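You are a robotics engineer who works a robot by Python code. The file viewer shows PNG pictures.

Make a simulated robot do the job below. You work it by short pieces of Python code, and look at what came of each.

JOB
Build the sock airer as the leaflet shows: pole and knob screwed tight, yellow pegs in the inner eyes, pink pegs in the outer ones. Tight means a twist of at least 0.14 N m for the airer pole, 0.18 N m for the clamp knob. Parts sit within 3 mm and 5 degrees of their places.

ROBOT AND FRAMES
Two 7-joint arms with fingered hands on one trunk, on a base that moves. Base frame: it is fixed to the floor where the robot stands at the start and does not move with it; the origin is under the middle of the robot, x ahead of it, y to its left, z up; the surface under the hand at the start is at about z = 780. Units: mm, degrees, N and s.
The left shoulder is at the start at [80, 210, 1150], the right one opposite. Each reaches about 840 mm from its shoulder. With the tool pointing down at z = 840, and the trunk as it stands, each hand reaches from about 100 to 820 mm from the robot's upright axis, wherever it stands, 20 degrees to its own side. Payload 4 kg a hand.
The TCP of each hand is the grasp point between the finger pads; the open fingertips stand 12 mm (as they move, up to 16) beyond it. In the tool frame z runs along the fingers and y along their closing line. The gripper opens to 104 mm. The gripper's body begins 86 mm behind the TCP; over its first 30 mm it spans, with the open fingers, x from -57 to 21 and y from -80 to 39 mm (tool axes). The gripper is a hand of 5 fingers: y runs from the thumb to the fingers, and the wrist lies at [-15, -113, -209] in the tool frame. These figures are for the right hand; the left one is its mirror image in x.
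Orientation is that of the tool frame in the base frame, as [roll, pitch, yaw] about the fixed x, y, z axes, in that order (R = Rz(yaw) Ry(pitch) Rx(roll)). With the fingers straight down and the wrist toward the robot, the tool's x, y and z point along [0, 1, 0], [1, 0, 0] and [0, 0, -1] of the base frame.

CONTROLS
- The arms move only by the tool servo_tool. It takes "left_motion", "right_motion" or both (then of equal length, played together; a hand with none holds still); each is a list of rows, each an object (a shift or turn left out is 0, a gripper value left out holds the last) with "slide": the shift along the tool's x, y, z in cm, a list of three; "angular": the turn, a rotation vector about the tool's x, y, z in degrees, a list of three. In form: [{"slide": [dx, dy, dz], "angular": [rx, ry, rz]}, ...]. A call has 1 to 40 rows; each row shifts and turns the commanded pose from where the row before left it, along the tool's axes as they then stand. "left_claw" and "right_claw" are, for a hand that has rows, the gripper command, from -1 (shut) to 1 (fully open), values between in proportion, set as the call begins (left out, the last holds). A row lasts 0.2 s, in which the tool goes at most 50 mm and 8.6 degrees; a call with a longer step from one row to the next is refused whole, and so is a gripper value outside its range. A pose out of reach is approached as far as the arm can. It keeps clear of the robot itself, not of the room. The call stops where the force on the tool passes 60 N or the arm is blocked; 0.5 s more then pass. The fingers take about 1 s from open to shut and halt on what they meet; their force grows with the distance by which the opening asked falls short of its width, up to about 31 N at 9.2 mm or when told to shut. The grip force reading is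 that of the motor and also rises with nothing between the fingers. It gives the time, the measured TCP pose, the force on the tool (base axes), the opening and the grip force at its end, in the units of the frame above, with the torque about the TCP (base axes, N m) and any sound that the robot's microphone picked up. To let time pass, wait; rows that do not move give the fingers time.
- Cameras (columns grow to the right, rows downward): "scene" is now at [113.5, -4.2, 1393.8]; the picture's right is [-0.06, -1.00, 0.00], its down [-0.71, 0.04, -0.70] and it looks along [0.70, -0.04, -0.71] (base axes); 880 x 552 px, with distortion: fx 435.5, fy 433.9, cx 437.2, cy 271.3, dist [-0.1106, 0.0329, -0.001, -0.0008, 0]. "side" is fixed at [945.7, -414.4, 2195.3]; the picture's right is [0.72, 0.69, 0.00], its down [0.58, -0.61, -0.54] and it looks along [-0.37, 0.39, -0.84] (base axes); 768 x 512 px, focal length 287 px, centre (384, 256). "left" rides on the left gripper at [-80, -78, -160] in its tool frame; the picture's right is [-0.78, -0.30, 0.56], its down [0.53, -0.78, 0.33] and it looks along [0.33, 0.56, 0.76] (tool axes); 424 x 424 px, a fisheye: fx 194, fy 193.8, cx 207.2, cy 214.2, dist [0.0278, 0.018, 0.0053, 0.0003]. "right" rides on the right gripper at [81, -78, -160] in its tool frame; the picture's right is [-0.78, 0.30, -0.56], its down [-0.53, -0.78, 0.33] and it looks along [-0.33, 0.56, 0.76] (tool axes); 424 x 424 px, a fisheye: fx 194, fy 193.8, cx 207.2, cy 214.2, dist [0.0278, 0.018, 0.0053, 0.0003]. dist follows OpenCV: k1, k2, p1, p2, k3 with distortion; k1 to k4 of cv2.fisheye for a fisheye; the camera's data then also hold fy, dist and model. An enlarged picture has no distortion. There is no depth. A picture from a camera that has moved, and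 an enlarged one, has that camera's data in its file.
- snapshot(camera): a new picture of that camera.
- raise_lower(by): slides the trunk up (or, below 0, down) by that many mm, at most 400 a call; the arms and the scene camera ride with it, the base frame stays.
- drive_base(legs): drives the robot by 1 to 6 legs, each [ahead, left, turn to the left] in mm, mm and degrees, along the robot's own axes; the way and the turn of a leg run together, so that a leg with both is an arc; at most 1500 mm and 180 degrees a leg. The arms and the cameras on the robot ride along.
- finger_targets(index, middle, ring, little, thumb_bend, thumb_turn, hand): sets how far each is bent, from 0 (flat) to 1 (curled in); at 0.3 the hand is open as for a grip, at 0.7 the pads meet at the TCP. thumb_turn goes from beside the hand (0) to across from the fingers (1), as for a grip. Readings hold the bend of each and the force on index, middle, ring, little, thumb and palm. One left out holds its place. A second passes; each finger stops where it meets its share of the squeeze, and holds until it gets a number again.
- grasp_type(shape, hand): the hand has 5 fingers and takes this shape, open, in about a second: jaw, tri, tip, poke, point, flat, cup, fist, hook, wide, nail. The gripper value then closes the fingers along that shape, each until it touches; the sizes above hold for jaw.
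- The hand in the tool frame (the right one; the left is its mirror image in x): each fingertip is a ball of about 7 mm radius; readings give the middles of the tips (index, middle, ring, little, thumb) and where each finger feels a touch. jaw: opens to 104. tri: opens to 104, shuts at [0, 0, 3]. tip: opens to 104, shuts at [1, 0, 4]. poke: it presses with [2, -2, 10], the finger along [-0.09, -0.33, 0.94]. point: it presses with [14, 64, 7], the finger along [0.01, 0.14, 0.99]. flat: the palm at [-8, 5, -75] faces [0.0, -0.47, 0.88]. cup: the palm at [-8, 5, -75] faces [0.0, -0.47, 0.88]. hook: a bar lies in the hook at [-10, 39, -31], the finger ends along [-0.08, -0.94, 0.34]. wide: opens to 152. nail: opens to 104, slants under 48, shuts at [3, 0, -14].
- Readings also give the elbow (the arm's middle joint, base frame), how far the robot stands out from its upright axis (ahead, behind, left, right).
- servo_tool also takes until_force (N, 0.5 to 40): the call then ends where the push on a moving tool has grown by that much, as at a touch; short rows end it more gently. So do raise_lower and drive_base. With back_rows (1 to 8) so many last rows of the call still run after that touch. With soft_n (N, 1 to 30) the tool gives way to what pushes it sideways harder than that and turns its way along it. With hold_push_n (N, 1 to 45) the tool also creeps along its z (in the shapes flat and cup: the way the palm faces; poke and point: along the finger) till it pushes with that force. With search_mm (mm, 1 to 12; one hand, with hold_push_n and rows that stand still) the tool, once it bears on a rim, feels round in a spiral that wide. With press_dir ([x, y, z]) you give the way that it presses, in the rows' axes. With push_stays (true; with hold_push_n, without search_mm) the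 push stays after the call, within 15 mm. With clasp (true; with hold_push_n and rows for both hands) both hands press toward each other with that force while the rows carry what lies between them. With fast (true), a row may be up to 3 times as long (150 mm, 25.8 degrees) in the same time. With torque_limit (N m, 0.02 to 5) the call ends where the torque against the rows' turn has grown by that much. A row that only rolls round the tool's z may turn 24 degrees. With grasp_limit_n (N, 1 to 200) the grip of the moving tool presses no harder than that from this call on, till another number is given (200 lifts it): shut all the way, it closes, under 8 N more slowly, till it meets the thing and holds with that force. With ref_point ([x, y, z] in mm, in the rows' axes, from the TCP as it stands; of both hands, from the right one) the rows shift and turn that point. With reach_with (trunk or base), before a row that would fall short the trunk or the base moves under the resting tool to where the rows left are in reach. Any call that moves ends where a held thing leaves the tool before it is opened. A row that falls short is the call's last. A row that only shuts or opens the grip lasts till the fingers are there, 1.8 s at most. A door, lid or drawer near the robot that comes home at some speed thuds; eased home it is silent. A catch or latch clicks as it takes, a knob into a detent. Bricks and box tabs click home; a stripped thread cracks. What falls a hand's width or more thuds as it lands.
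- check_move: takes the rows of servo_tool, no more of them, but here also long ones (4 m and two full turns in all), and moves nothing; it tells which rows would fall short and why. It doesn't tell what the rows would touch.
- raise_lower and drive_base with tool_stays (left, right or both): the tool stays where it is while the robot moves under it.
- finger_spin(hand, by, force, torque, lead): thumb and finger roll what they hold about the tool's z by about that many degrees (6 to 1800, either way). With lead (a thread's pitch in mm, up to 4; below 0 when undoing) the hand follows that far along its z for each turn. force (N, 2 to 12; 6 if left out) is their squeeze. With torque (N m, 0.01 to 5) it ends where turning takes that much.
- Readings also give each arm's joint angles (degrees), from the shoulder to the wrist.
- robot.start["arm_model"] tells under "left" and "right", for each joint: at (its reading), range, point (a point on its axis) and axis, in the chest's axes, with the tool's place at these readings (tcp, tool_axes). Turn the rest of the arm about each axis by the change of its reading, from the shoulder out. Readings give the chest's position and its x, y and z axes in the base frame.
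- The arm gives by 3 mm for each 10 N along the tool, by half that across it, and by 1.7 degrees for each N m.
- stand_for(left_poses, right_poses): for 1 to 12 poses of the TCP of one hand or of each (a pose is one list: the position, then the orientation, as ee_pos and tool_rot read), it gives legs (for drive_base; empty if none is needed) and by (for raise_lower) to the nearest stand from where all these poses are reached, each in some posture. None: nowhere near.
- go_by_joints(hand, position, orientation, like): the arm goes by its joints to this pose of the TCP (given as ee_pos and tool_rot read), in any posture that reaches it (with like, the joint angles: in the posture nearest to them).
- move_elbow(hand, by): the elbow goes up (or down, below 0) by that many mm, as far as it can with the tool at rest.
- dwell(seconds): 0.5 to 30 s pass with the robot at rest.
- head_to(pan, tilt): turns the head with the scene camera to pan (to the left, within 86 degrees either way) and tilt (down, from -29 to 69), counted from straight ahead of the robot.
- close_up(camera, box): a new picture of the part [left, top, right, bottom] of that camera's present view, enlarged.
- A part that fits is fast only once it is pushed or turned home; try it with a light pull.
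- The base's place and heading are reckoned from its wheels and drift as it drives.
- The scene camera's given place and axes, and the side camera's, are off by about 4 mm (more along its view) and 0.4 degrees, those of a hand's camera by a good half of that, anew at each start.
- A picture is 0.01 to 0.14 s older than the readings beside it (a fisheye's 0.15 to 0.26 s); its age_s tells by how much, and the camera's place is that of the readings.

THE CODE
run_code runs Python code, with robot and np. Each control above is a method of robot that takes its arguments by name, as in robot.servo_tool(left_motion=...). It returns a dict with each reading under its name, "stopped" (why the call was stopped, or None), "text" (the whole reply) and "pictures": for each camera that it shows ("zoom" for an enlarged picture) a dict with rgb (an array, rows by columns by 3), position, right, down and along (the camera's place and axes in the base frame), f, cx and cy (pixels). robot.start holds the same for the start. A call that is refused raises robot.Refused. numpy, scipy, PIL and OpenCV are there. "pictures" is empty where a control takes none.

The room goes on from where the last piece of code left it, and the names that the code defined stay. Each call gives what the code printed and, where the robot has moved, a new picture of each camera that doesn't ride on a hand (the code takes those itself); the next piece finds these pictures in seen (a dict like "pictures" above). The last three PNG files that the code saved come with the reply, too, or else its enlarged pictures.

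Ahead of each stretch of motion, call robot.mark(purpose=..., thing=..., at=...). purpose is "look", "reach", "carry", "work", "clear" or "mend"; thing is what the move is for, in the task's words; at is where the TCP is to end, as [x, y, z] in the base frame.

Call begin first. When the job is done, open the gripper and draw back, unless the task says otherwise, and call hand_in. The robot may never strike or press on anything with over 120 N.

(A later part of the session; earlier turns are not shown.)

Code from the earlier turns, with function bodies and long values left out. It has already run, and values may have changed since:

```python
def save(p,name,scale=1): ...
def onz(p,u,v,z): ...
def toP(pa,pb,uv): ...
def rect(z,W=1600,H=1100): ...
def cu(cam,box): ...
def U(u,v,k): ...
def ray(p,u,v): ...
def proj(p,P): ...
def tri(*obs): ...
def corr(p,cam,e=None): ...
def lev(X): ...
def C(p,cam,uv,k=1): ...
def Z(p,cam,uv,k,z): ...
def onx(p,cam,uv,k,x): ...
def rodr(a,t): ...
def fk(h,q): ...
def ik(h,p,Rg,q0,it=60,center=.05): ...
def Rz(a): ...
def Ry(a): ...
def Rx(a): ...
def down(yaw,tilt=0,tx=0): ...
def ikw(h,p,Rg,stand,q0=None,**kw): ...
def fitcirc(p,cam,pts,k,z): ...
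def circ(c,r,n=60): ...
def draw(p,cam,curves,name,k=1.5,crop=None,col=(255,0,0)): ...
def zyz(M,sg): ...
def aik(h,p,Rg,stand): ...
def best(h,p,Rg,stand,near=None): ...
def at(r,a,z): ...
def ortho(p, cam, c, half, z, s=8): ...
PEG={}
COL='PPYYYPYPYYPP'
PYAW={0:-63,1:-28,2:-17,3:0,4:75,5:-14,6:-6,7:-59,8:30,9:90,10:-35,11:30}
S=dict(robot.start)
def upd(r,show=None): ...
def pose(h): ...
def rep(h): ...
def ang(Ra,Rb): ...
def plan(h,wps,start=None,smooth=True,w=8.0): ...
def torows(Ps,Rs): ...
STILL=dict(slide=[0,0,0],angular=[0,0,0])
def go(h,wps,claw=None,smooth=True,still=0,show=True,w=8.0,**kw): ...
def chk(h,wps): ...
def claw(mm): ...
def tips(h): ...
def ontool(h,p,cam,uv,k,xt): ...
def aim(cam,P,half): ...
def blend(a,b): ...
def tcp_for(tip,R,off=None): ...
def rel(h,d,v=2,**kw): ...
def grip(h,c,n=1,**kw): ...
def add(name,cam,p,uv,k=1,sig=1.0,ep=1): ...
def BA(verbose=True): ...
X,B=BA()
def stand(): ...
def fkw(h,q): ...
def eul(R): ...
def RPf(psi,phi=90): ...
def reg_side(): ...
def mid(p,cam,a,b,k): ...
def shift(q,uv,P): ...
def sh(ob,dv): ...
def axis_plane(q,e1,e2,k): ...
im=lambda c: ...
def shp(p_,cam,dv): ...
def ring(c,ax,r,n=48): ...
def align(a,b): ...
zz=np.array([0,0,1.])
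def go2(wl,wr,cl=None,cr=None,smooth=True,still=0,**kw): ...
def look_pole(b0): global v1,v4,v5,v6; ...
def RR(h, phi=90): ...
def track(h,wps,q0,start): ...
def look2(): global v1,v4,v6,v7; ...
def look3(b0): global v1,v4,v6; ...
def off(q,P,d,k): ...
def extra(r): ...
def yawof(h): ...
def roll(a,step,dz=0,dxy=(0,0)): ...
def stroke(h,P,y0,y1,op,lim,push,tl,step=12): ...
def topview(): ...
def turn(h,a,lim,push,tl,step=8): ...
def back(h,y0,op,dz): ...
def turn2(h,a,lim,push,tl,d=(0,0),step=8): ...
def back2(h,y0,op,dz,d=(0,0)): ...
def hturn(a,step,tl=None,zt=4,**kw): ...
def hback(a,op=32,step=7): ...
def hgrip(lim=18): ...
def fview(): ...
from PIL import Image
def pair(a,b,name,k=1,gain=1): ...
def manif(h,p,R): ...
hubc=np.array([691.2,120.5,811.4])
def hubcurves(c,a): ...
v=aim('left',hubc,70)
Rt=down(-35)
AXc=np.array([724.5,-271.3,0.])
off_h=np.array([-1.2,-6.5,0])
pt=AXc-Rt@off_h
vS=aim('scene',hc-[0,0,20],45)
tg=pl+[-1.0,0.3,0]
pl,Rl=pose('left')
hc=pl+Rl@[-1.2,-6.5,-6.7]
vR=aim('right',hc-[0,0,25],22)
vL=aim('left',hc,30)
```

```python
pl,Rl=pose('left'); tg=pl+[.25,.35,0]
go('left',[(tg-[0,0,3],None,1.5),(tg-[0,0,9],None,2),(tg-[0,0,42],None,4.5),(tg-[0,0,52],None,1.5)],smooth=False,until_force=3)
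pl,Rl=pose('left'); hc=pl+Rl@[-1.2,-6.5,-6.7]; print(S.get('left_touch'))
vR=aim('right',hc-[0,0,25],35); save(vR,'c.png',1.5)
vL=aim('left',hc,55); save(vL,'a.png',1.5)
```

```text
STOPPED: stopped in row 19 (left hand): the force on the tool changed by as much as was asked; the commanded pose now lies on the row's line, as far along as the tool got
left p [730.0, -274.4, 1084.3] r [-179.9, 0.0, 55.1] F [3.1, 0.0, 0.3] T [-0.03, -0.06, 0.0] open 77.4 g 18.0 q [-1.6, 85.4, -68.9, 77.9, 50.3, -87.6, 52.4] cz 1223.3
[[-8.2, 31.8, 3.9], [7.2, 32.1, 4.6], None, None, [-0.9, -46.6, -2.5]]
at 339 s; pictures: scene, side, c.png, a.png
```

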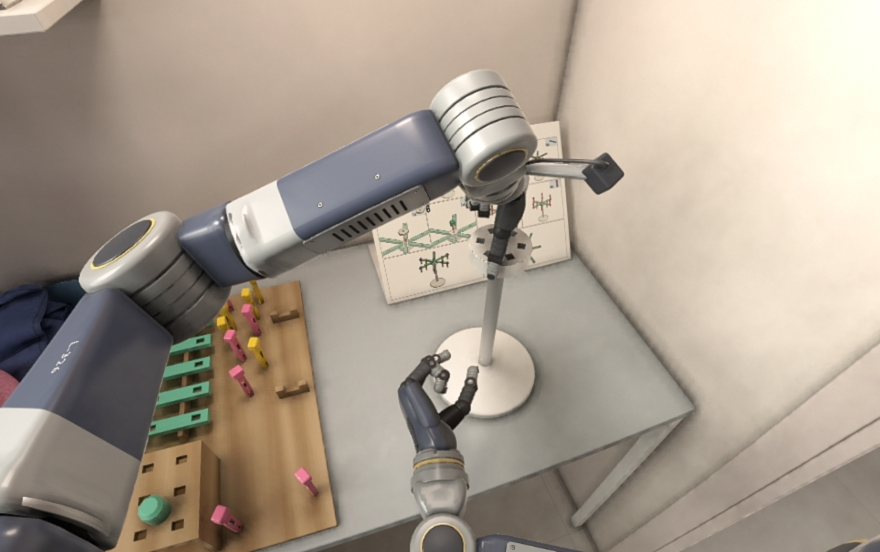

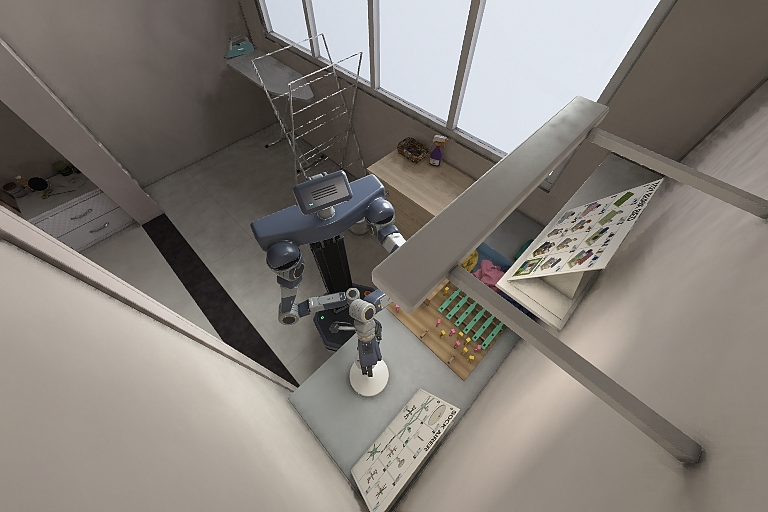

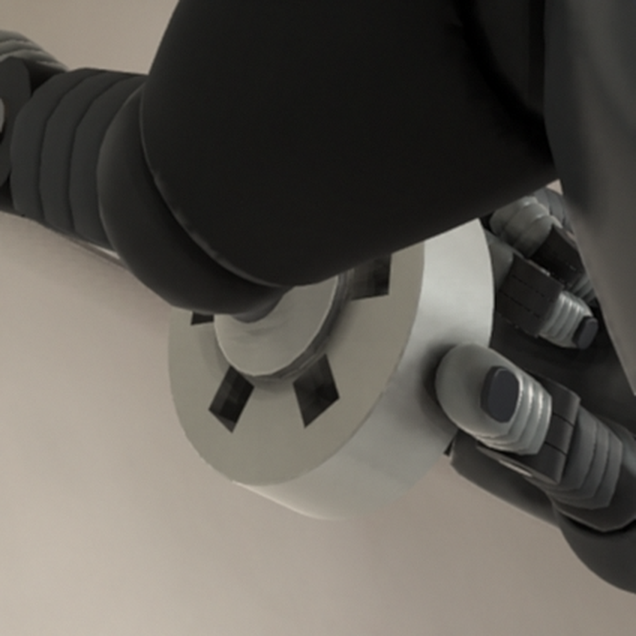

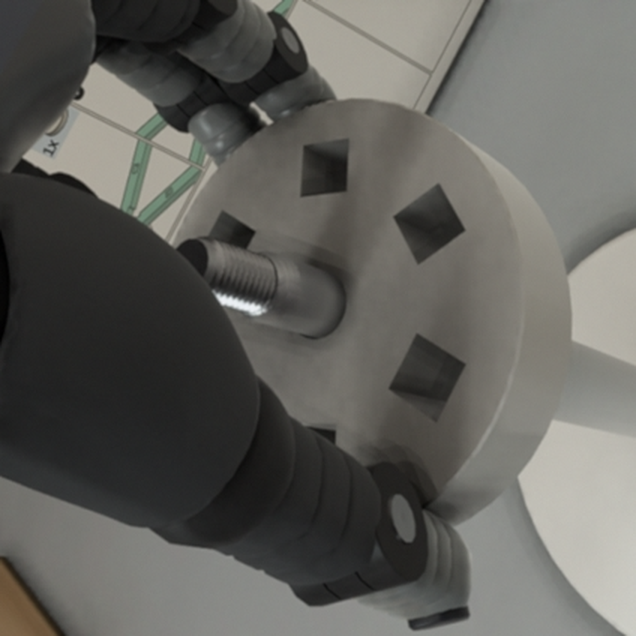

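```python
pl,Rl=pose('left')
go('left',[(pl+[.7,0,-1],None,1),(pl+[.7,0,-6],None,1)],smooth=False,until_force=5)
print(S.get('left_touch'),[l for l in S['text'].split('\n') if 'sound' in l])
vR=aim('right',hc-[0,0,25],22); save(vR,'c.png',1.5)
```

```text
STOPPED: stopped in row 6 (left hand): the force on the tool changed by as much as was asked; the commanded pose now lies on the row's line, as far along as the tool got
left p [730.4, -274.4, 1084.2] r [-179.8, -0.1, 55.0] F [0.5, -0.1, 0.4] T [-0.03, 0.01, -0.01] open 76.9 g 18.4 q [-1.6, 85.3, -68.8, 77.8, 50.2, -87.6, 52.1] cz 1223.2
[[-8.4, 32.1, 4.3], [6.7, 32.1, 3.4], None, None, [-1.3, -45.3, -4.7]] []
at 341 s; pictures: scene, side, c.png
```

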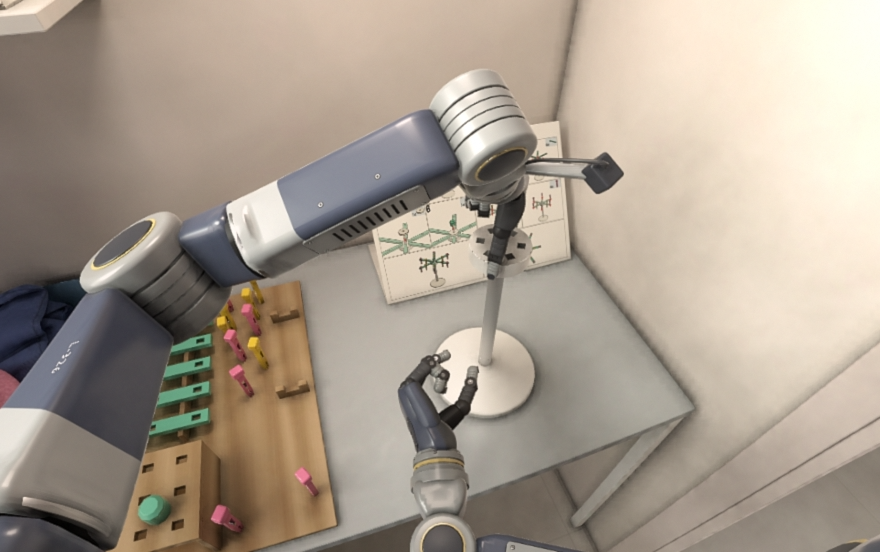

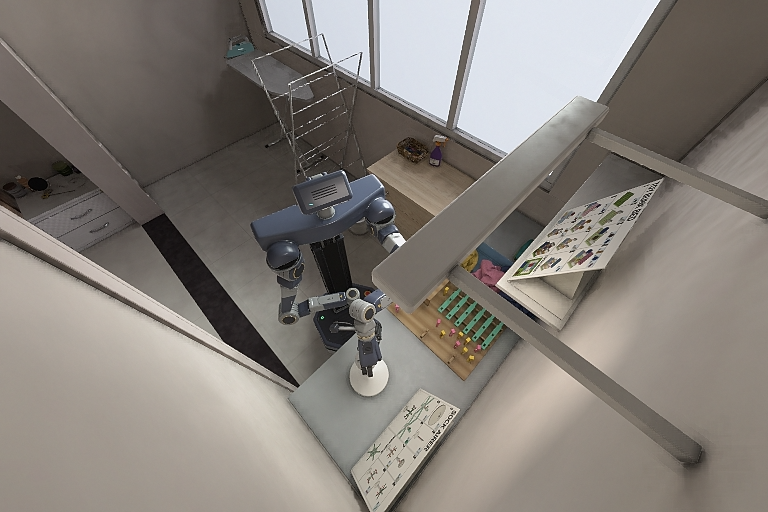

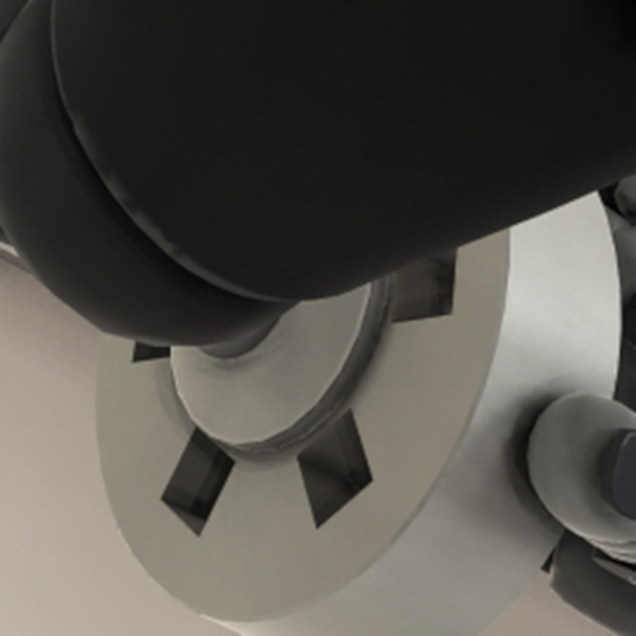

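```python
v=aim('side',(880,280,820),42); 
im=ortho(v,'side',(880,280),(190,130),823.4,3.2); Image.fromarray(im).save('a.png')
v2=aim('scene',(850,270,820),70); save(v2,'b.png',1.4)
print({k:np.round(v_,1) for k,v_ in B.items() if 'eye' in k}); print(PEG,PYAW,COL)
```

```text
{'eye0': array([767.2, 273.6, 823.4]), 'eye1': array([766.4, 203.5, 823.5]), 'eye10': array([1027.4,  270. ,  823.5]), 'eye11': array([1026.5,  199.8,  823.4]), 'eye2': array([819.4, 272.9, 823.5]), 'eye3': array([818.2, 202.8, 823.4]), 'eye4': array([871.3, 272.2, 823.4]), 'eye5': array([870.3, 202. , 823.4]), 'eye6': array([923.1, 271.5, 823.4]), 'eye7': array([922.6, 201.4, 823.4]), 'eye8': array([975.4, 270.8, 823.5]), 'eye9': array([974.6, 200.6, 823.4])}
{0: array([797.2, 118.8, 866.8]), 1: array([875.1, 127.7, 867.3]), 2: array([846.7,  89.4, 866.6]), 3: array([911. , 142.2, 866.7]), 4: array([950.8, 144.6, 866.4]), 5: array([926.4,  98.1, 866.7]), 6: array([967.9,  98.1, 866.7]), 7: array([1006. ,  150.2,  866. ]), 8: array([1008.9,   88.6,  866.2]), 9: array([718.1, 283.2, 866.3]), 10: array([581.4, 145.6, 867.5]), 11: array([600.4,  35.3, 867.5])} {0: -63, 1: -28, 2: -17, 3: 0, 4: 75, 5: -14, 6: -6, 7: -59, 8: 30, 9: 90, 10: -35, 11: 30} PPYYYPYPYYPP
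at 341 s; pictures: a.png, b.png
```

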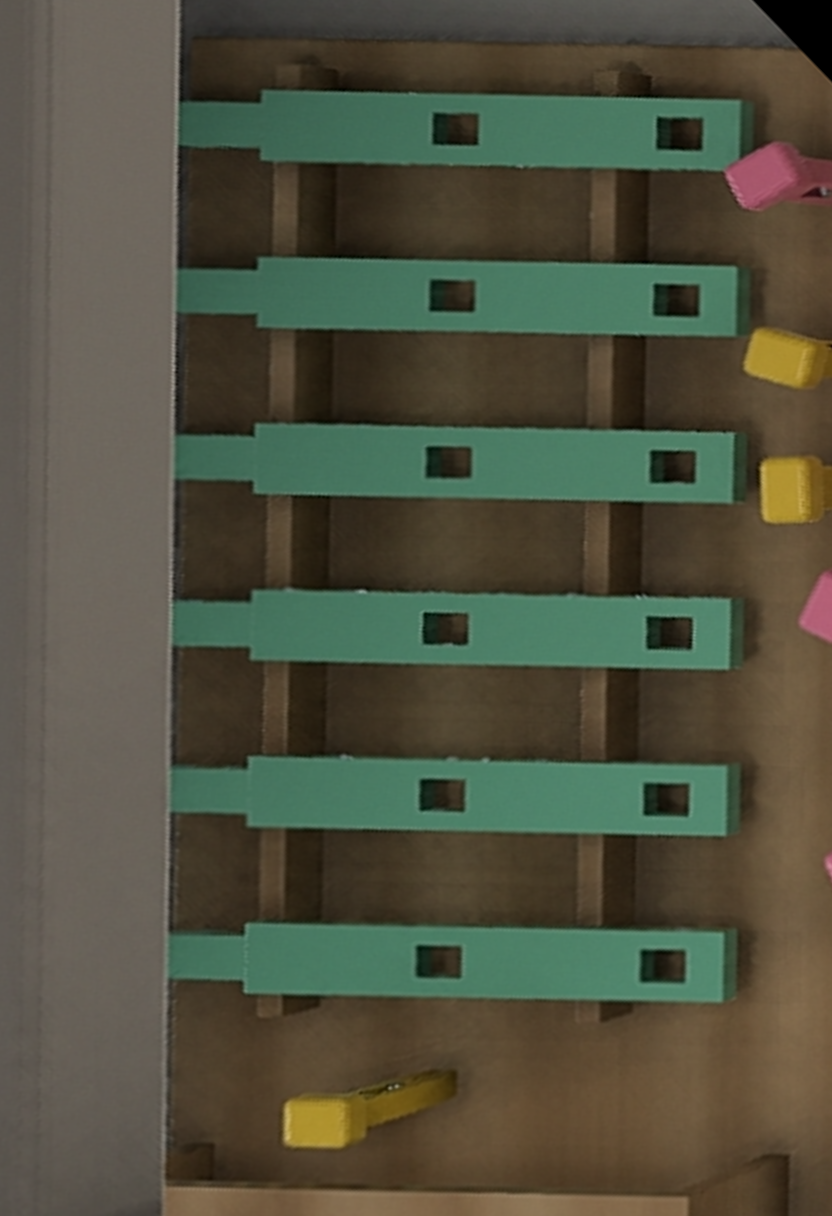

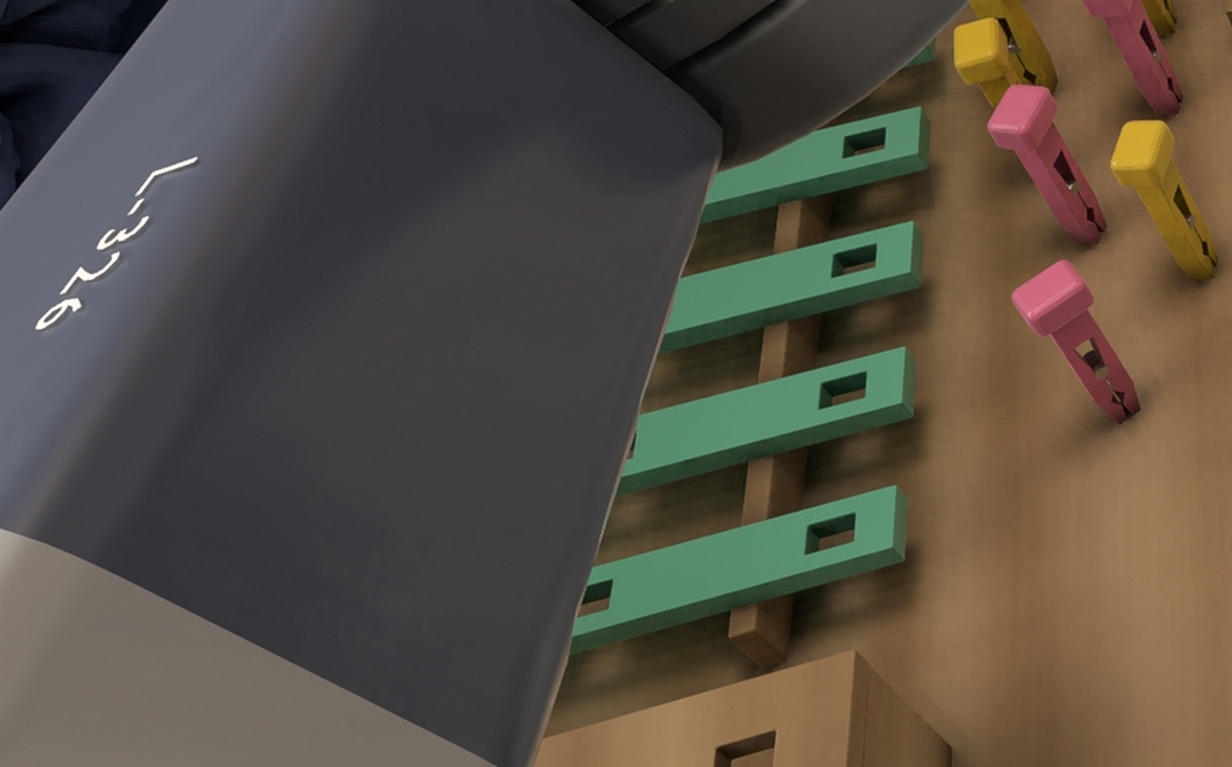

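```python
robot.mark(purpose='clear',thing='hub',at=[728,-270,1150])
pl,Rl=pose('left')
go('left',[(pl+Rl@[0,-4,-1],None,2),(pl+Rl@[0,-5,-20],None,12),(pl+Rl@[0,-5,-62],None,25)],claw=1,smooth=False,show=False)
ARM=[]
for k in range(6):
    e=np.array(B['eye%d'%(2*k)]); o=np.array(B['eye%d'%(2*k+1)]); ARM.append(e)
ax_=Rz(-.75)@[0,1,0]; print(ax_)
def armgrip(k): return ARM[k]+ax_*44
robot.mark(purpose='reach',thing='green arm',at=[float(x) for x in armgrip(0)])
g=armgrip(0)
go('left',[((730,-120,1150),down(-28),45),(g+[0,-20,140],down(-.75),45),(g+[0,0,70],down(-.75),30)],claw=claw(36),still=1)
print(S['left_fingertips'],S['left_elbow'])
def armcurves(T,R,w=11,nk=7):
    # T: centre of arm top above tenon; R: x=inward,y=side,z=up
    P=lambda L:np.array([T+R@np.array(q,float) for q in L])
    top=P([(7,-nk,0),(7,nk,0),(-25,nk,0),(-25,w,0),(-175,w,0),(-175,-w,0),(-25,-w,0),(-25,-nk,0),(7,-nk,0)])
    eyes=[P([(-d-7,-5.1,0),(-d+7,-5.1,0),(-d+7,5.1,0),(-d-7,5.1,0),(-d-7,-5.1,0)]) for d in (85,155)]
    ten=[P([(-5,-5,z),(5,-5,z),(5,5,z),(-5,5,z),(-5,-5,z)]) for z in (-32,)]
    return [top]+eyes+ten
Ra=Rz(90-.75)
v=aim('left',g+[0,-35,0],95); draw(v,'left',armcurves(ARM[0]+ax_*85,Ra)+armcurves(ARM[1]+ax_*85,Ra),'a.png',2.2)
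v=aim('scene',(724.5,-271.5,1085),35); draw(v,'scene',hubcurves(np.array([724.5,-271.5,1091]),1),'b.png',1.2)
```

```text
[0. 1. 0.]
left p [770.6, 317.5, 893.5] r [-179.9, 0.2, 88.9] F [-0.6, 0.3, -0.1] T [0.02, -0.01, 0.0] open 36.8 g 0.2 q [102.6, 46.3, -79.8, 100.8, 46.1, -67.7, 2.3] cz 1223.7
[[-8.7, 24.7, 4.0], [9.1, 25.1, 4.0], [25.2, -7.5, -54.9], [35.6, -7.7, -62.1], [-0.3, -26.0, 2.6]] [370.9, 363.7, 1012.3]
at 348 s; pictures: scene, side, a.png, b.png
```

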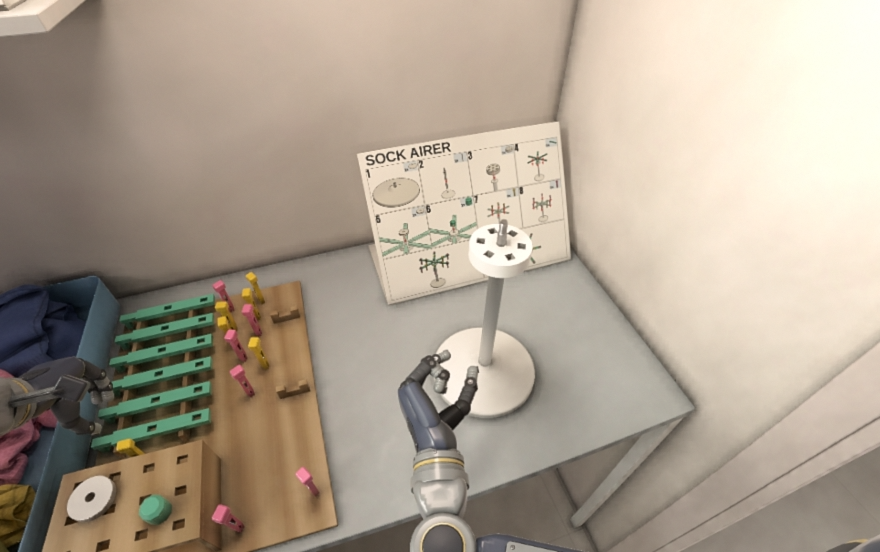

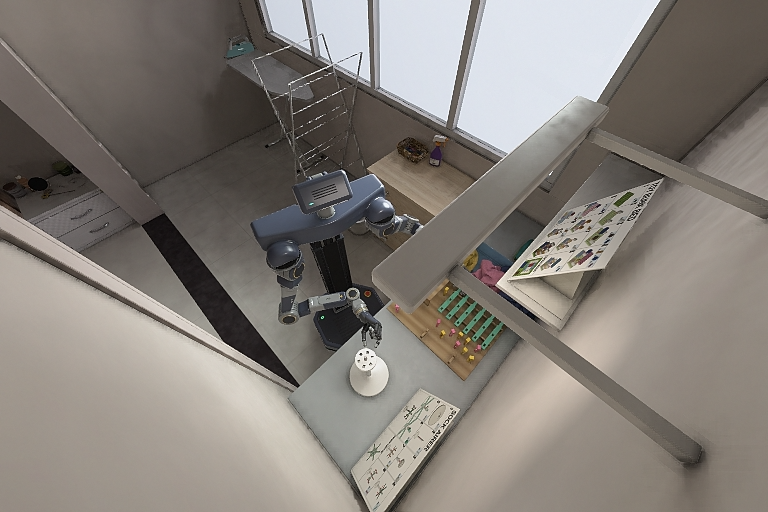

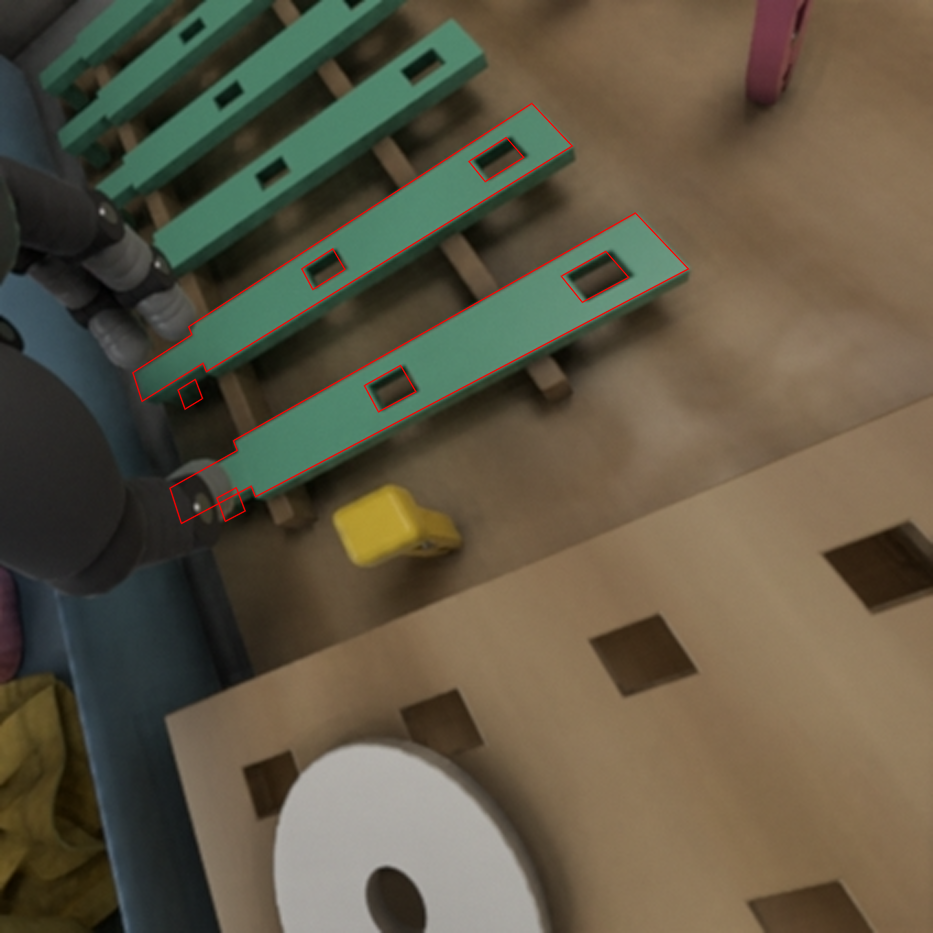

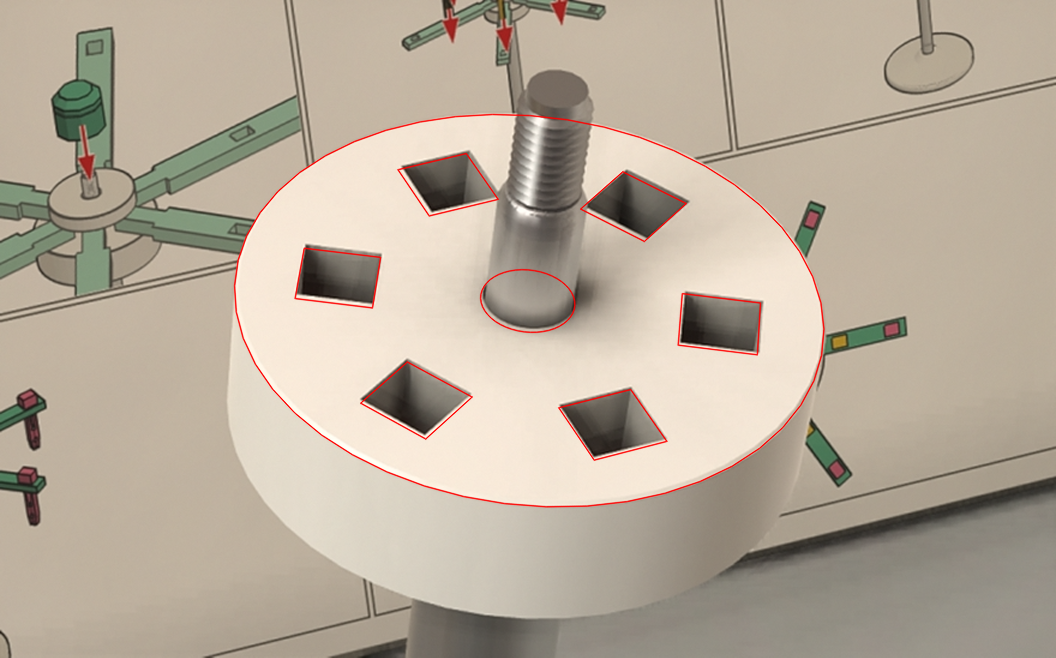

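```python
g=armgrip(0)+[0,0,-.6]
go('left',[(g+[0,0,30],down(-.75),20),(g,None,8)],claw=claw(36),still=1)
pl,Rl=pose('left')
v=aim('left',g+[0,0,0],60); draw(v,'left',armcurves(ARM[0]+ax_*85,Ra)+[t for t in tips('left')[[0,1,4]]],'a.png',1.8)
v=aim('scene',g+[0,0,20],40); save(v,'b.png',1)
```

```text
left p [769.2, 318.2, 822.5] r [179.8, -0.4, 89.4] F [-0.8, -1.1, 3.3] T [0.02, -0.1, 0.02] open 36.6 g 0.2 q [106.4, 35.5, -83.2, 94.5, 38.7, -60.5, -5.8] cz 1220.8
at 350 s; pictures: scene, side, a.png, b.png
```

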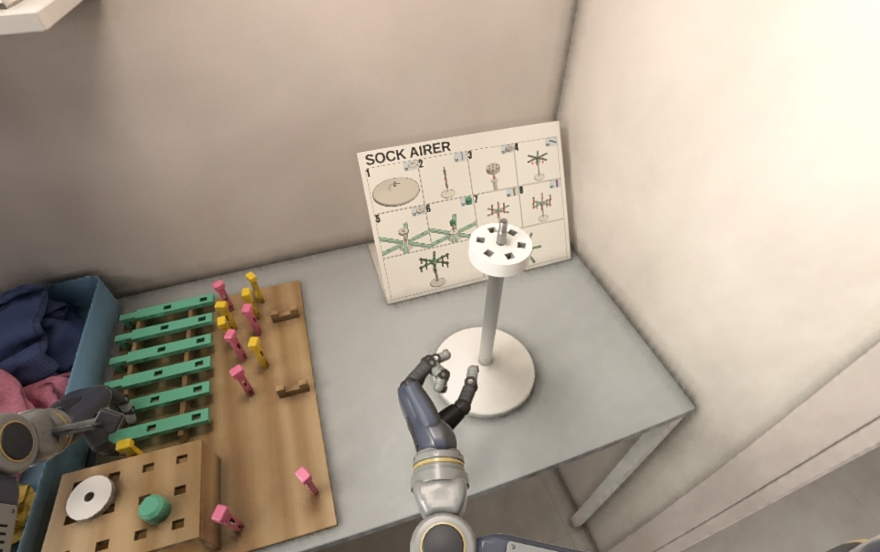

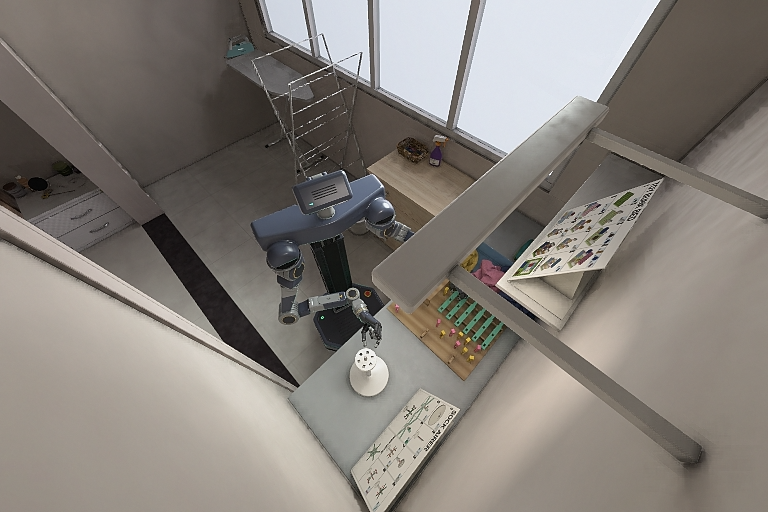

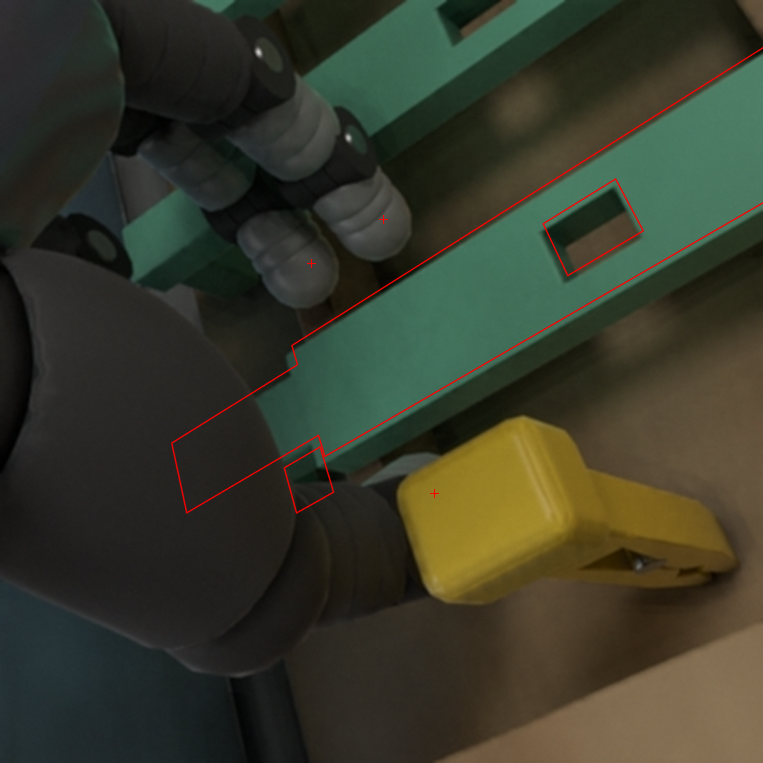

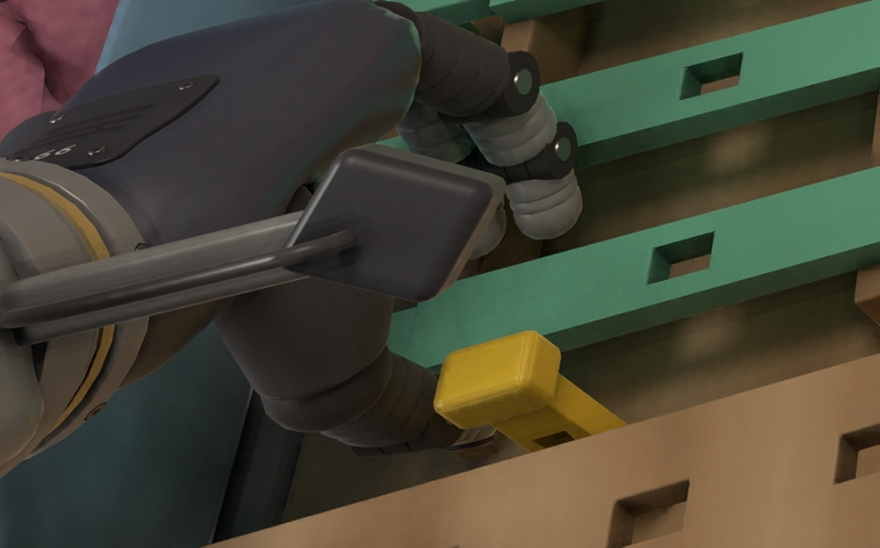

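```python
pl,Rl=pose('left')
go('left',[(pl+[-1.6,-1.8,1.4],None,3)],claw=-1,grasp_limit_n=16,smooth=False,still=3)
print(S.get('left_touch'),S['left_finger forces'],S['left_mean force'],S['left_fingertips'])
pl,Rl=pose('left')
v=aim('left',g+[0,-30,0],100); draw(v,'left',armcurves(ARM[0]+ax_*85,Ra)+[t for t in tips('left')[[0,1,4]]],'a.png',2)
```

```text
left p [766.1, 318.4, 823.2] r [179.9, -0.4, 89.4] F [0.0, -0.2, 1.4] T [0.03, -0.02, -0.04] open 19.0 g 15.9 q [106.6, 34.1, -82.4, 94.9, 37.8, -61.4, -6.6] cz 1223.0
[[-8.0, 9.9, 4.4], [8.5, 9.5, 4.1], None, None, [-0.2, -13.2, 2.8]] [5.3, 5.4, 0.0, 0.0, 10.3, 0.0] [0.58, 0.13, 1.93] [[-8.7, 13.7, 3.7], [8.5, 13.9, 3.6], [24.6, -7.9, -56.4], [36.2, -8.3, -63.8], [0.1, -18.8, 2.3]]
at 351 s; pictures: scene, side, a.png
```

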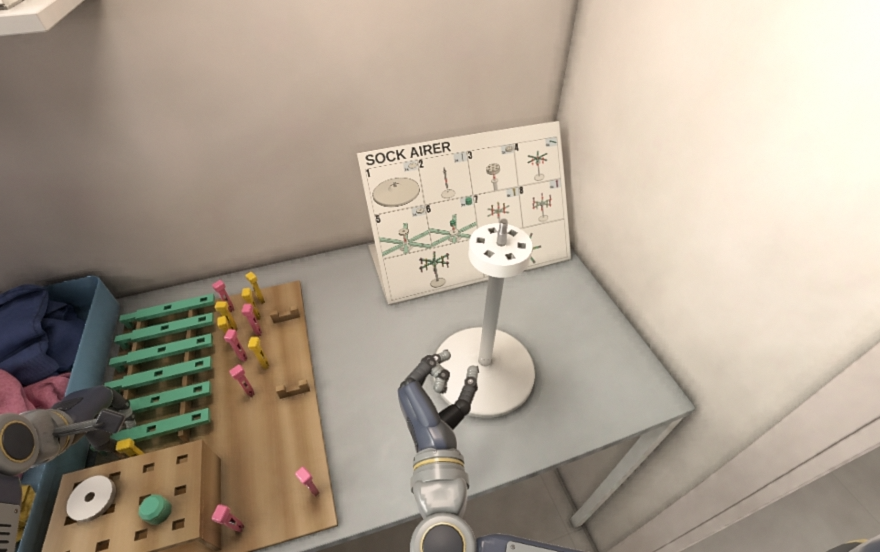

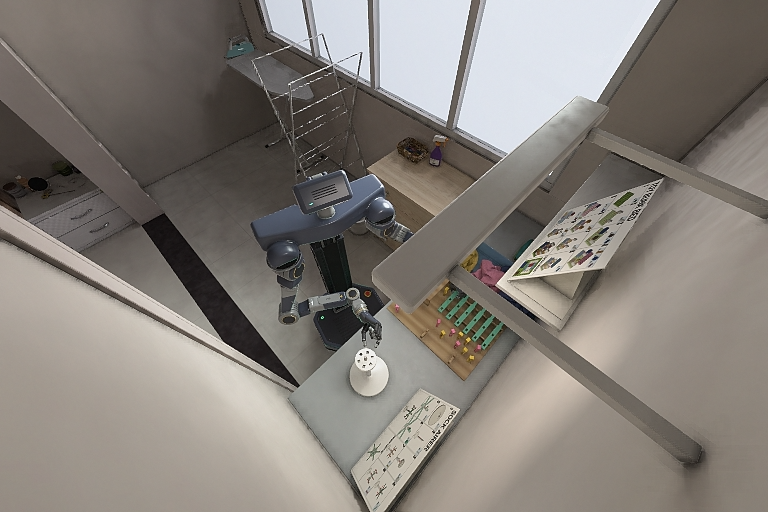

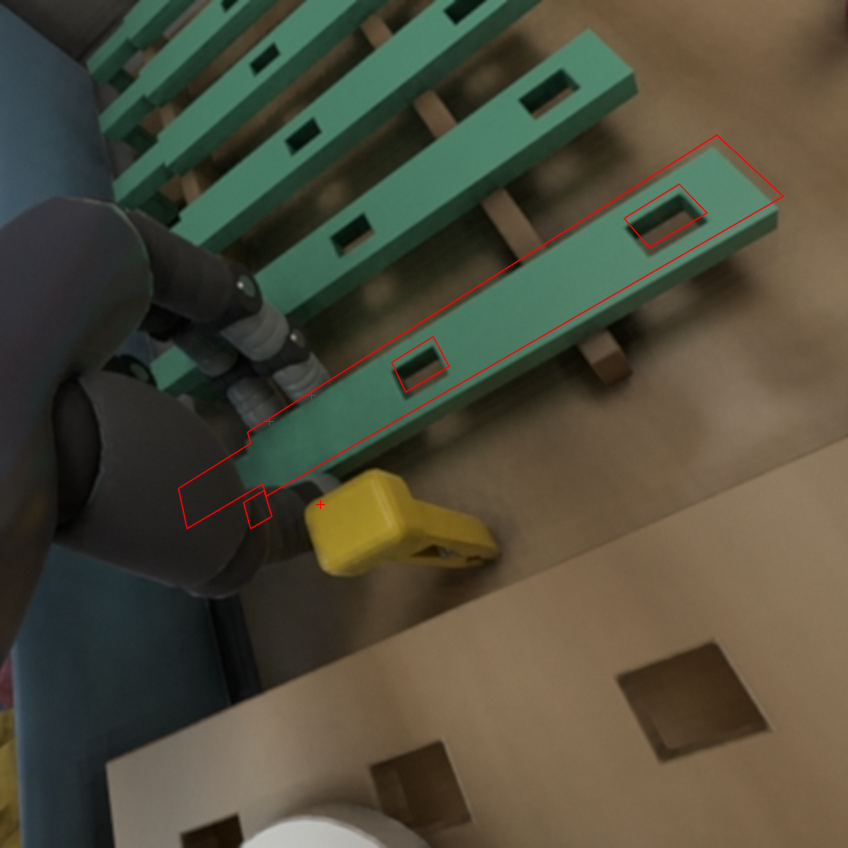

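```python
HUB=np.array([724.5,-271.5,1091.]); HA=1.0
def carry_arm(Tt,th,dyaw=0,gap=5,lift=75):
    pl,Rl=pose('left'); Rt=down(th+90-360+dyaw); hole=HUB+Rz(th)@[26,0,0]
    pt=hole+[0,0,32+gap]-Rt@Tt
    robot.mark(purpose='carry',thing='green arm',at=[float(x) for x in pt-[0,0,20+gap]])
    mid_=np.array([(pl[0]+pt[0])/2+10,120,1130]); Rm=down(-10)
    go('left',[(pl+[0,0,12],None,6),(pl+[0,0,lift+20],None,28),(mid_,Rm,45),(pt+[15,150,50],down(-24),45),(pt+[0,0,48],Rt,35),(pt+[0,0,12],Rt,20),(pt,Rt,6)],still=2)
    print(S.get('left_touch'),S['left_finger forces'],S['left_mean force'])
Tt=np.array([40.5,-1.7,-.2])
carry_arm(Tt,241)
pl,Rl=pose('left'); T=pl+Rl@Tt; Ra=Rl@np.diag([1,-1,-1])
def views():
    pl,Rl=pose('left')
    return dict(L=aim('left',pl+Rl@[-35,0,15],95),S=aim('scene',pl+Rl@[-10,0,10],62),S2=aim('scene',HUB+[0,-15,15],30),R=aim('right',pl+Rl@[-10,0,10],60))
V=views()
draw(V['L'],'left',armcurves(T,Ra)+hubcurves(HUB,HA),'a.png',2.2)
draw(V['S'],'scene',armcurves(T,Ra)+hubcurves(HUB,HA),'b.png',1.4)
draw(V['S2'],'scene',armcurves(T,Ra)+hubcurves(HUB,HA),'c.png',1.2)
```

```text
left p [693.5, -332.2, 1130.6] r [179.9, 0.1, 60.8] F [-0.1, 0.8, 0.0] T [0.0, 0.01, 0.03] open 16.8 g 15.6 q [-13.7, 99.7, -79.4, 66.1, 61.0, -87.5, 63.6] cz 1223.5
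[[-8.1, 10.4, 4.4], [8.7, 8.8, 3.6], None, None, [-1.3, -12.0, 3.7]] [7.7, 6.1, 0.1, 0.1, 13.7, 0.1] [-0.18, 0.18, -0.09]
at 359 s; pictures: scene, side, a.png, b.png, c.png
```

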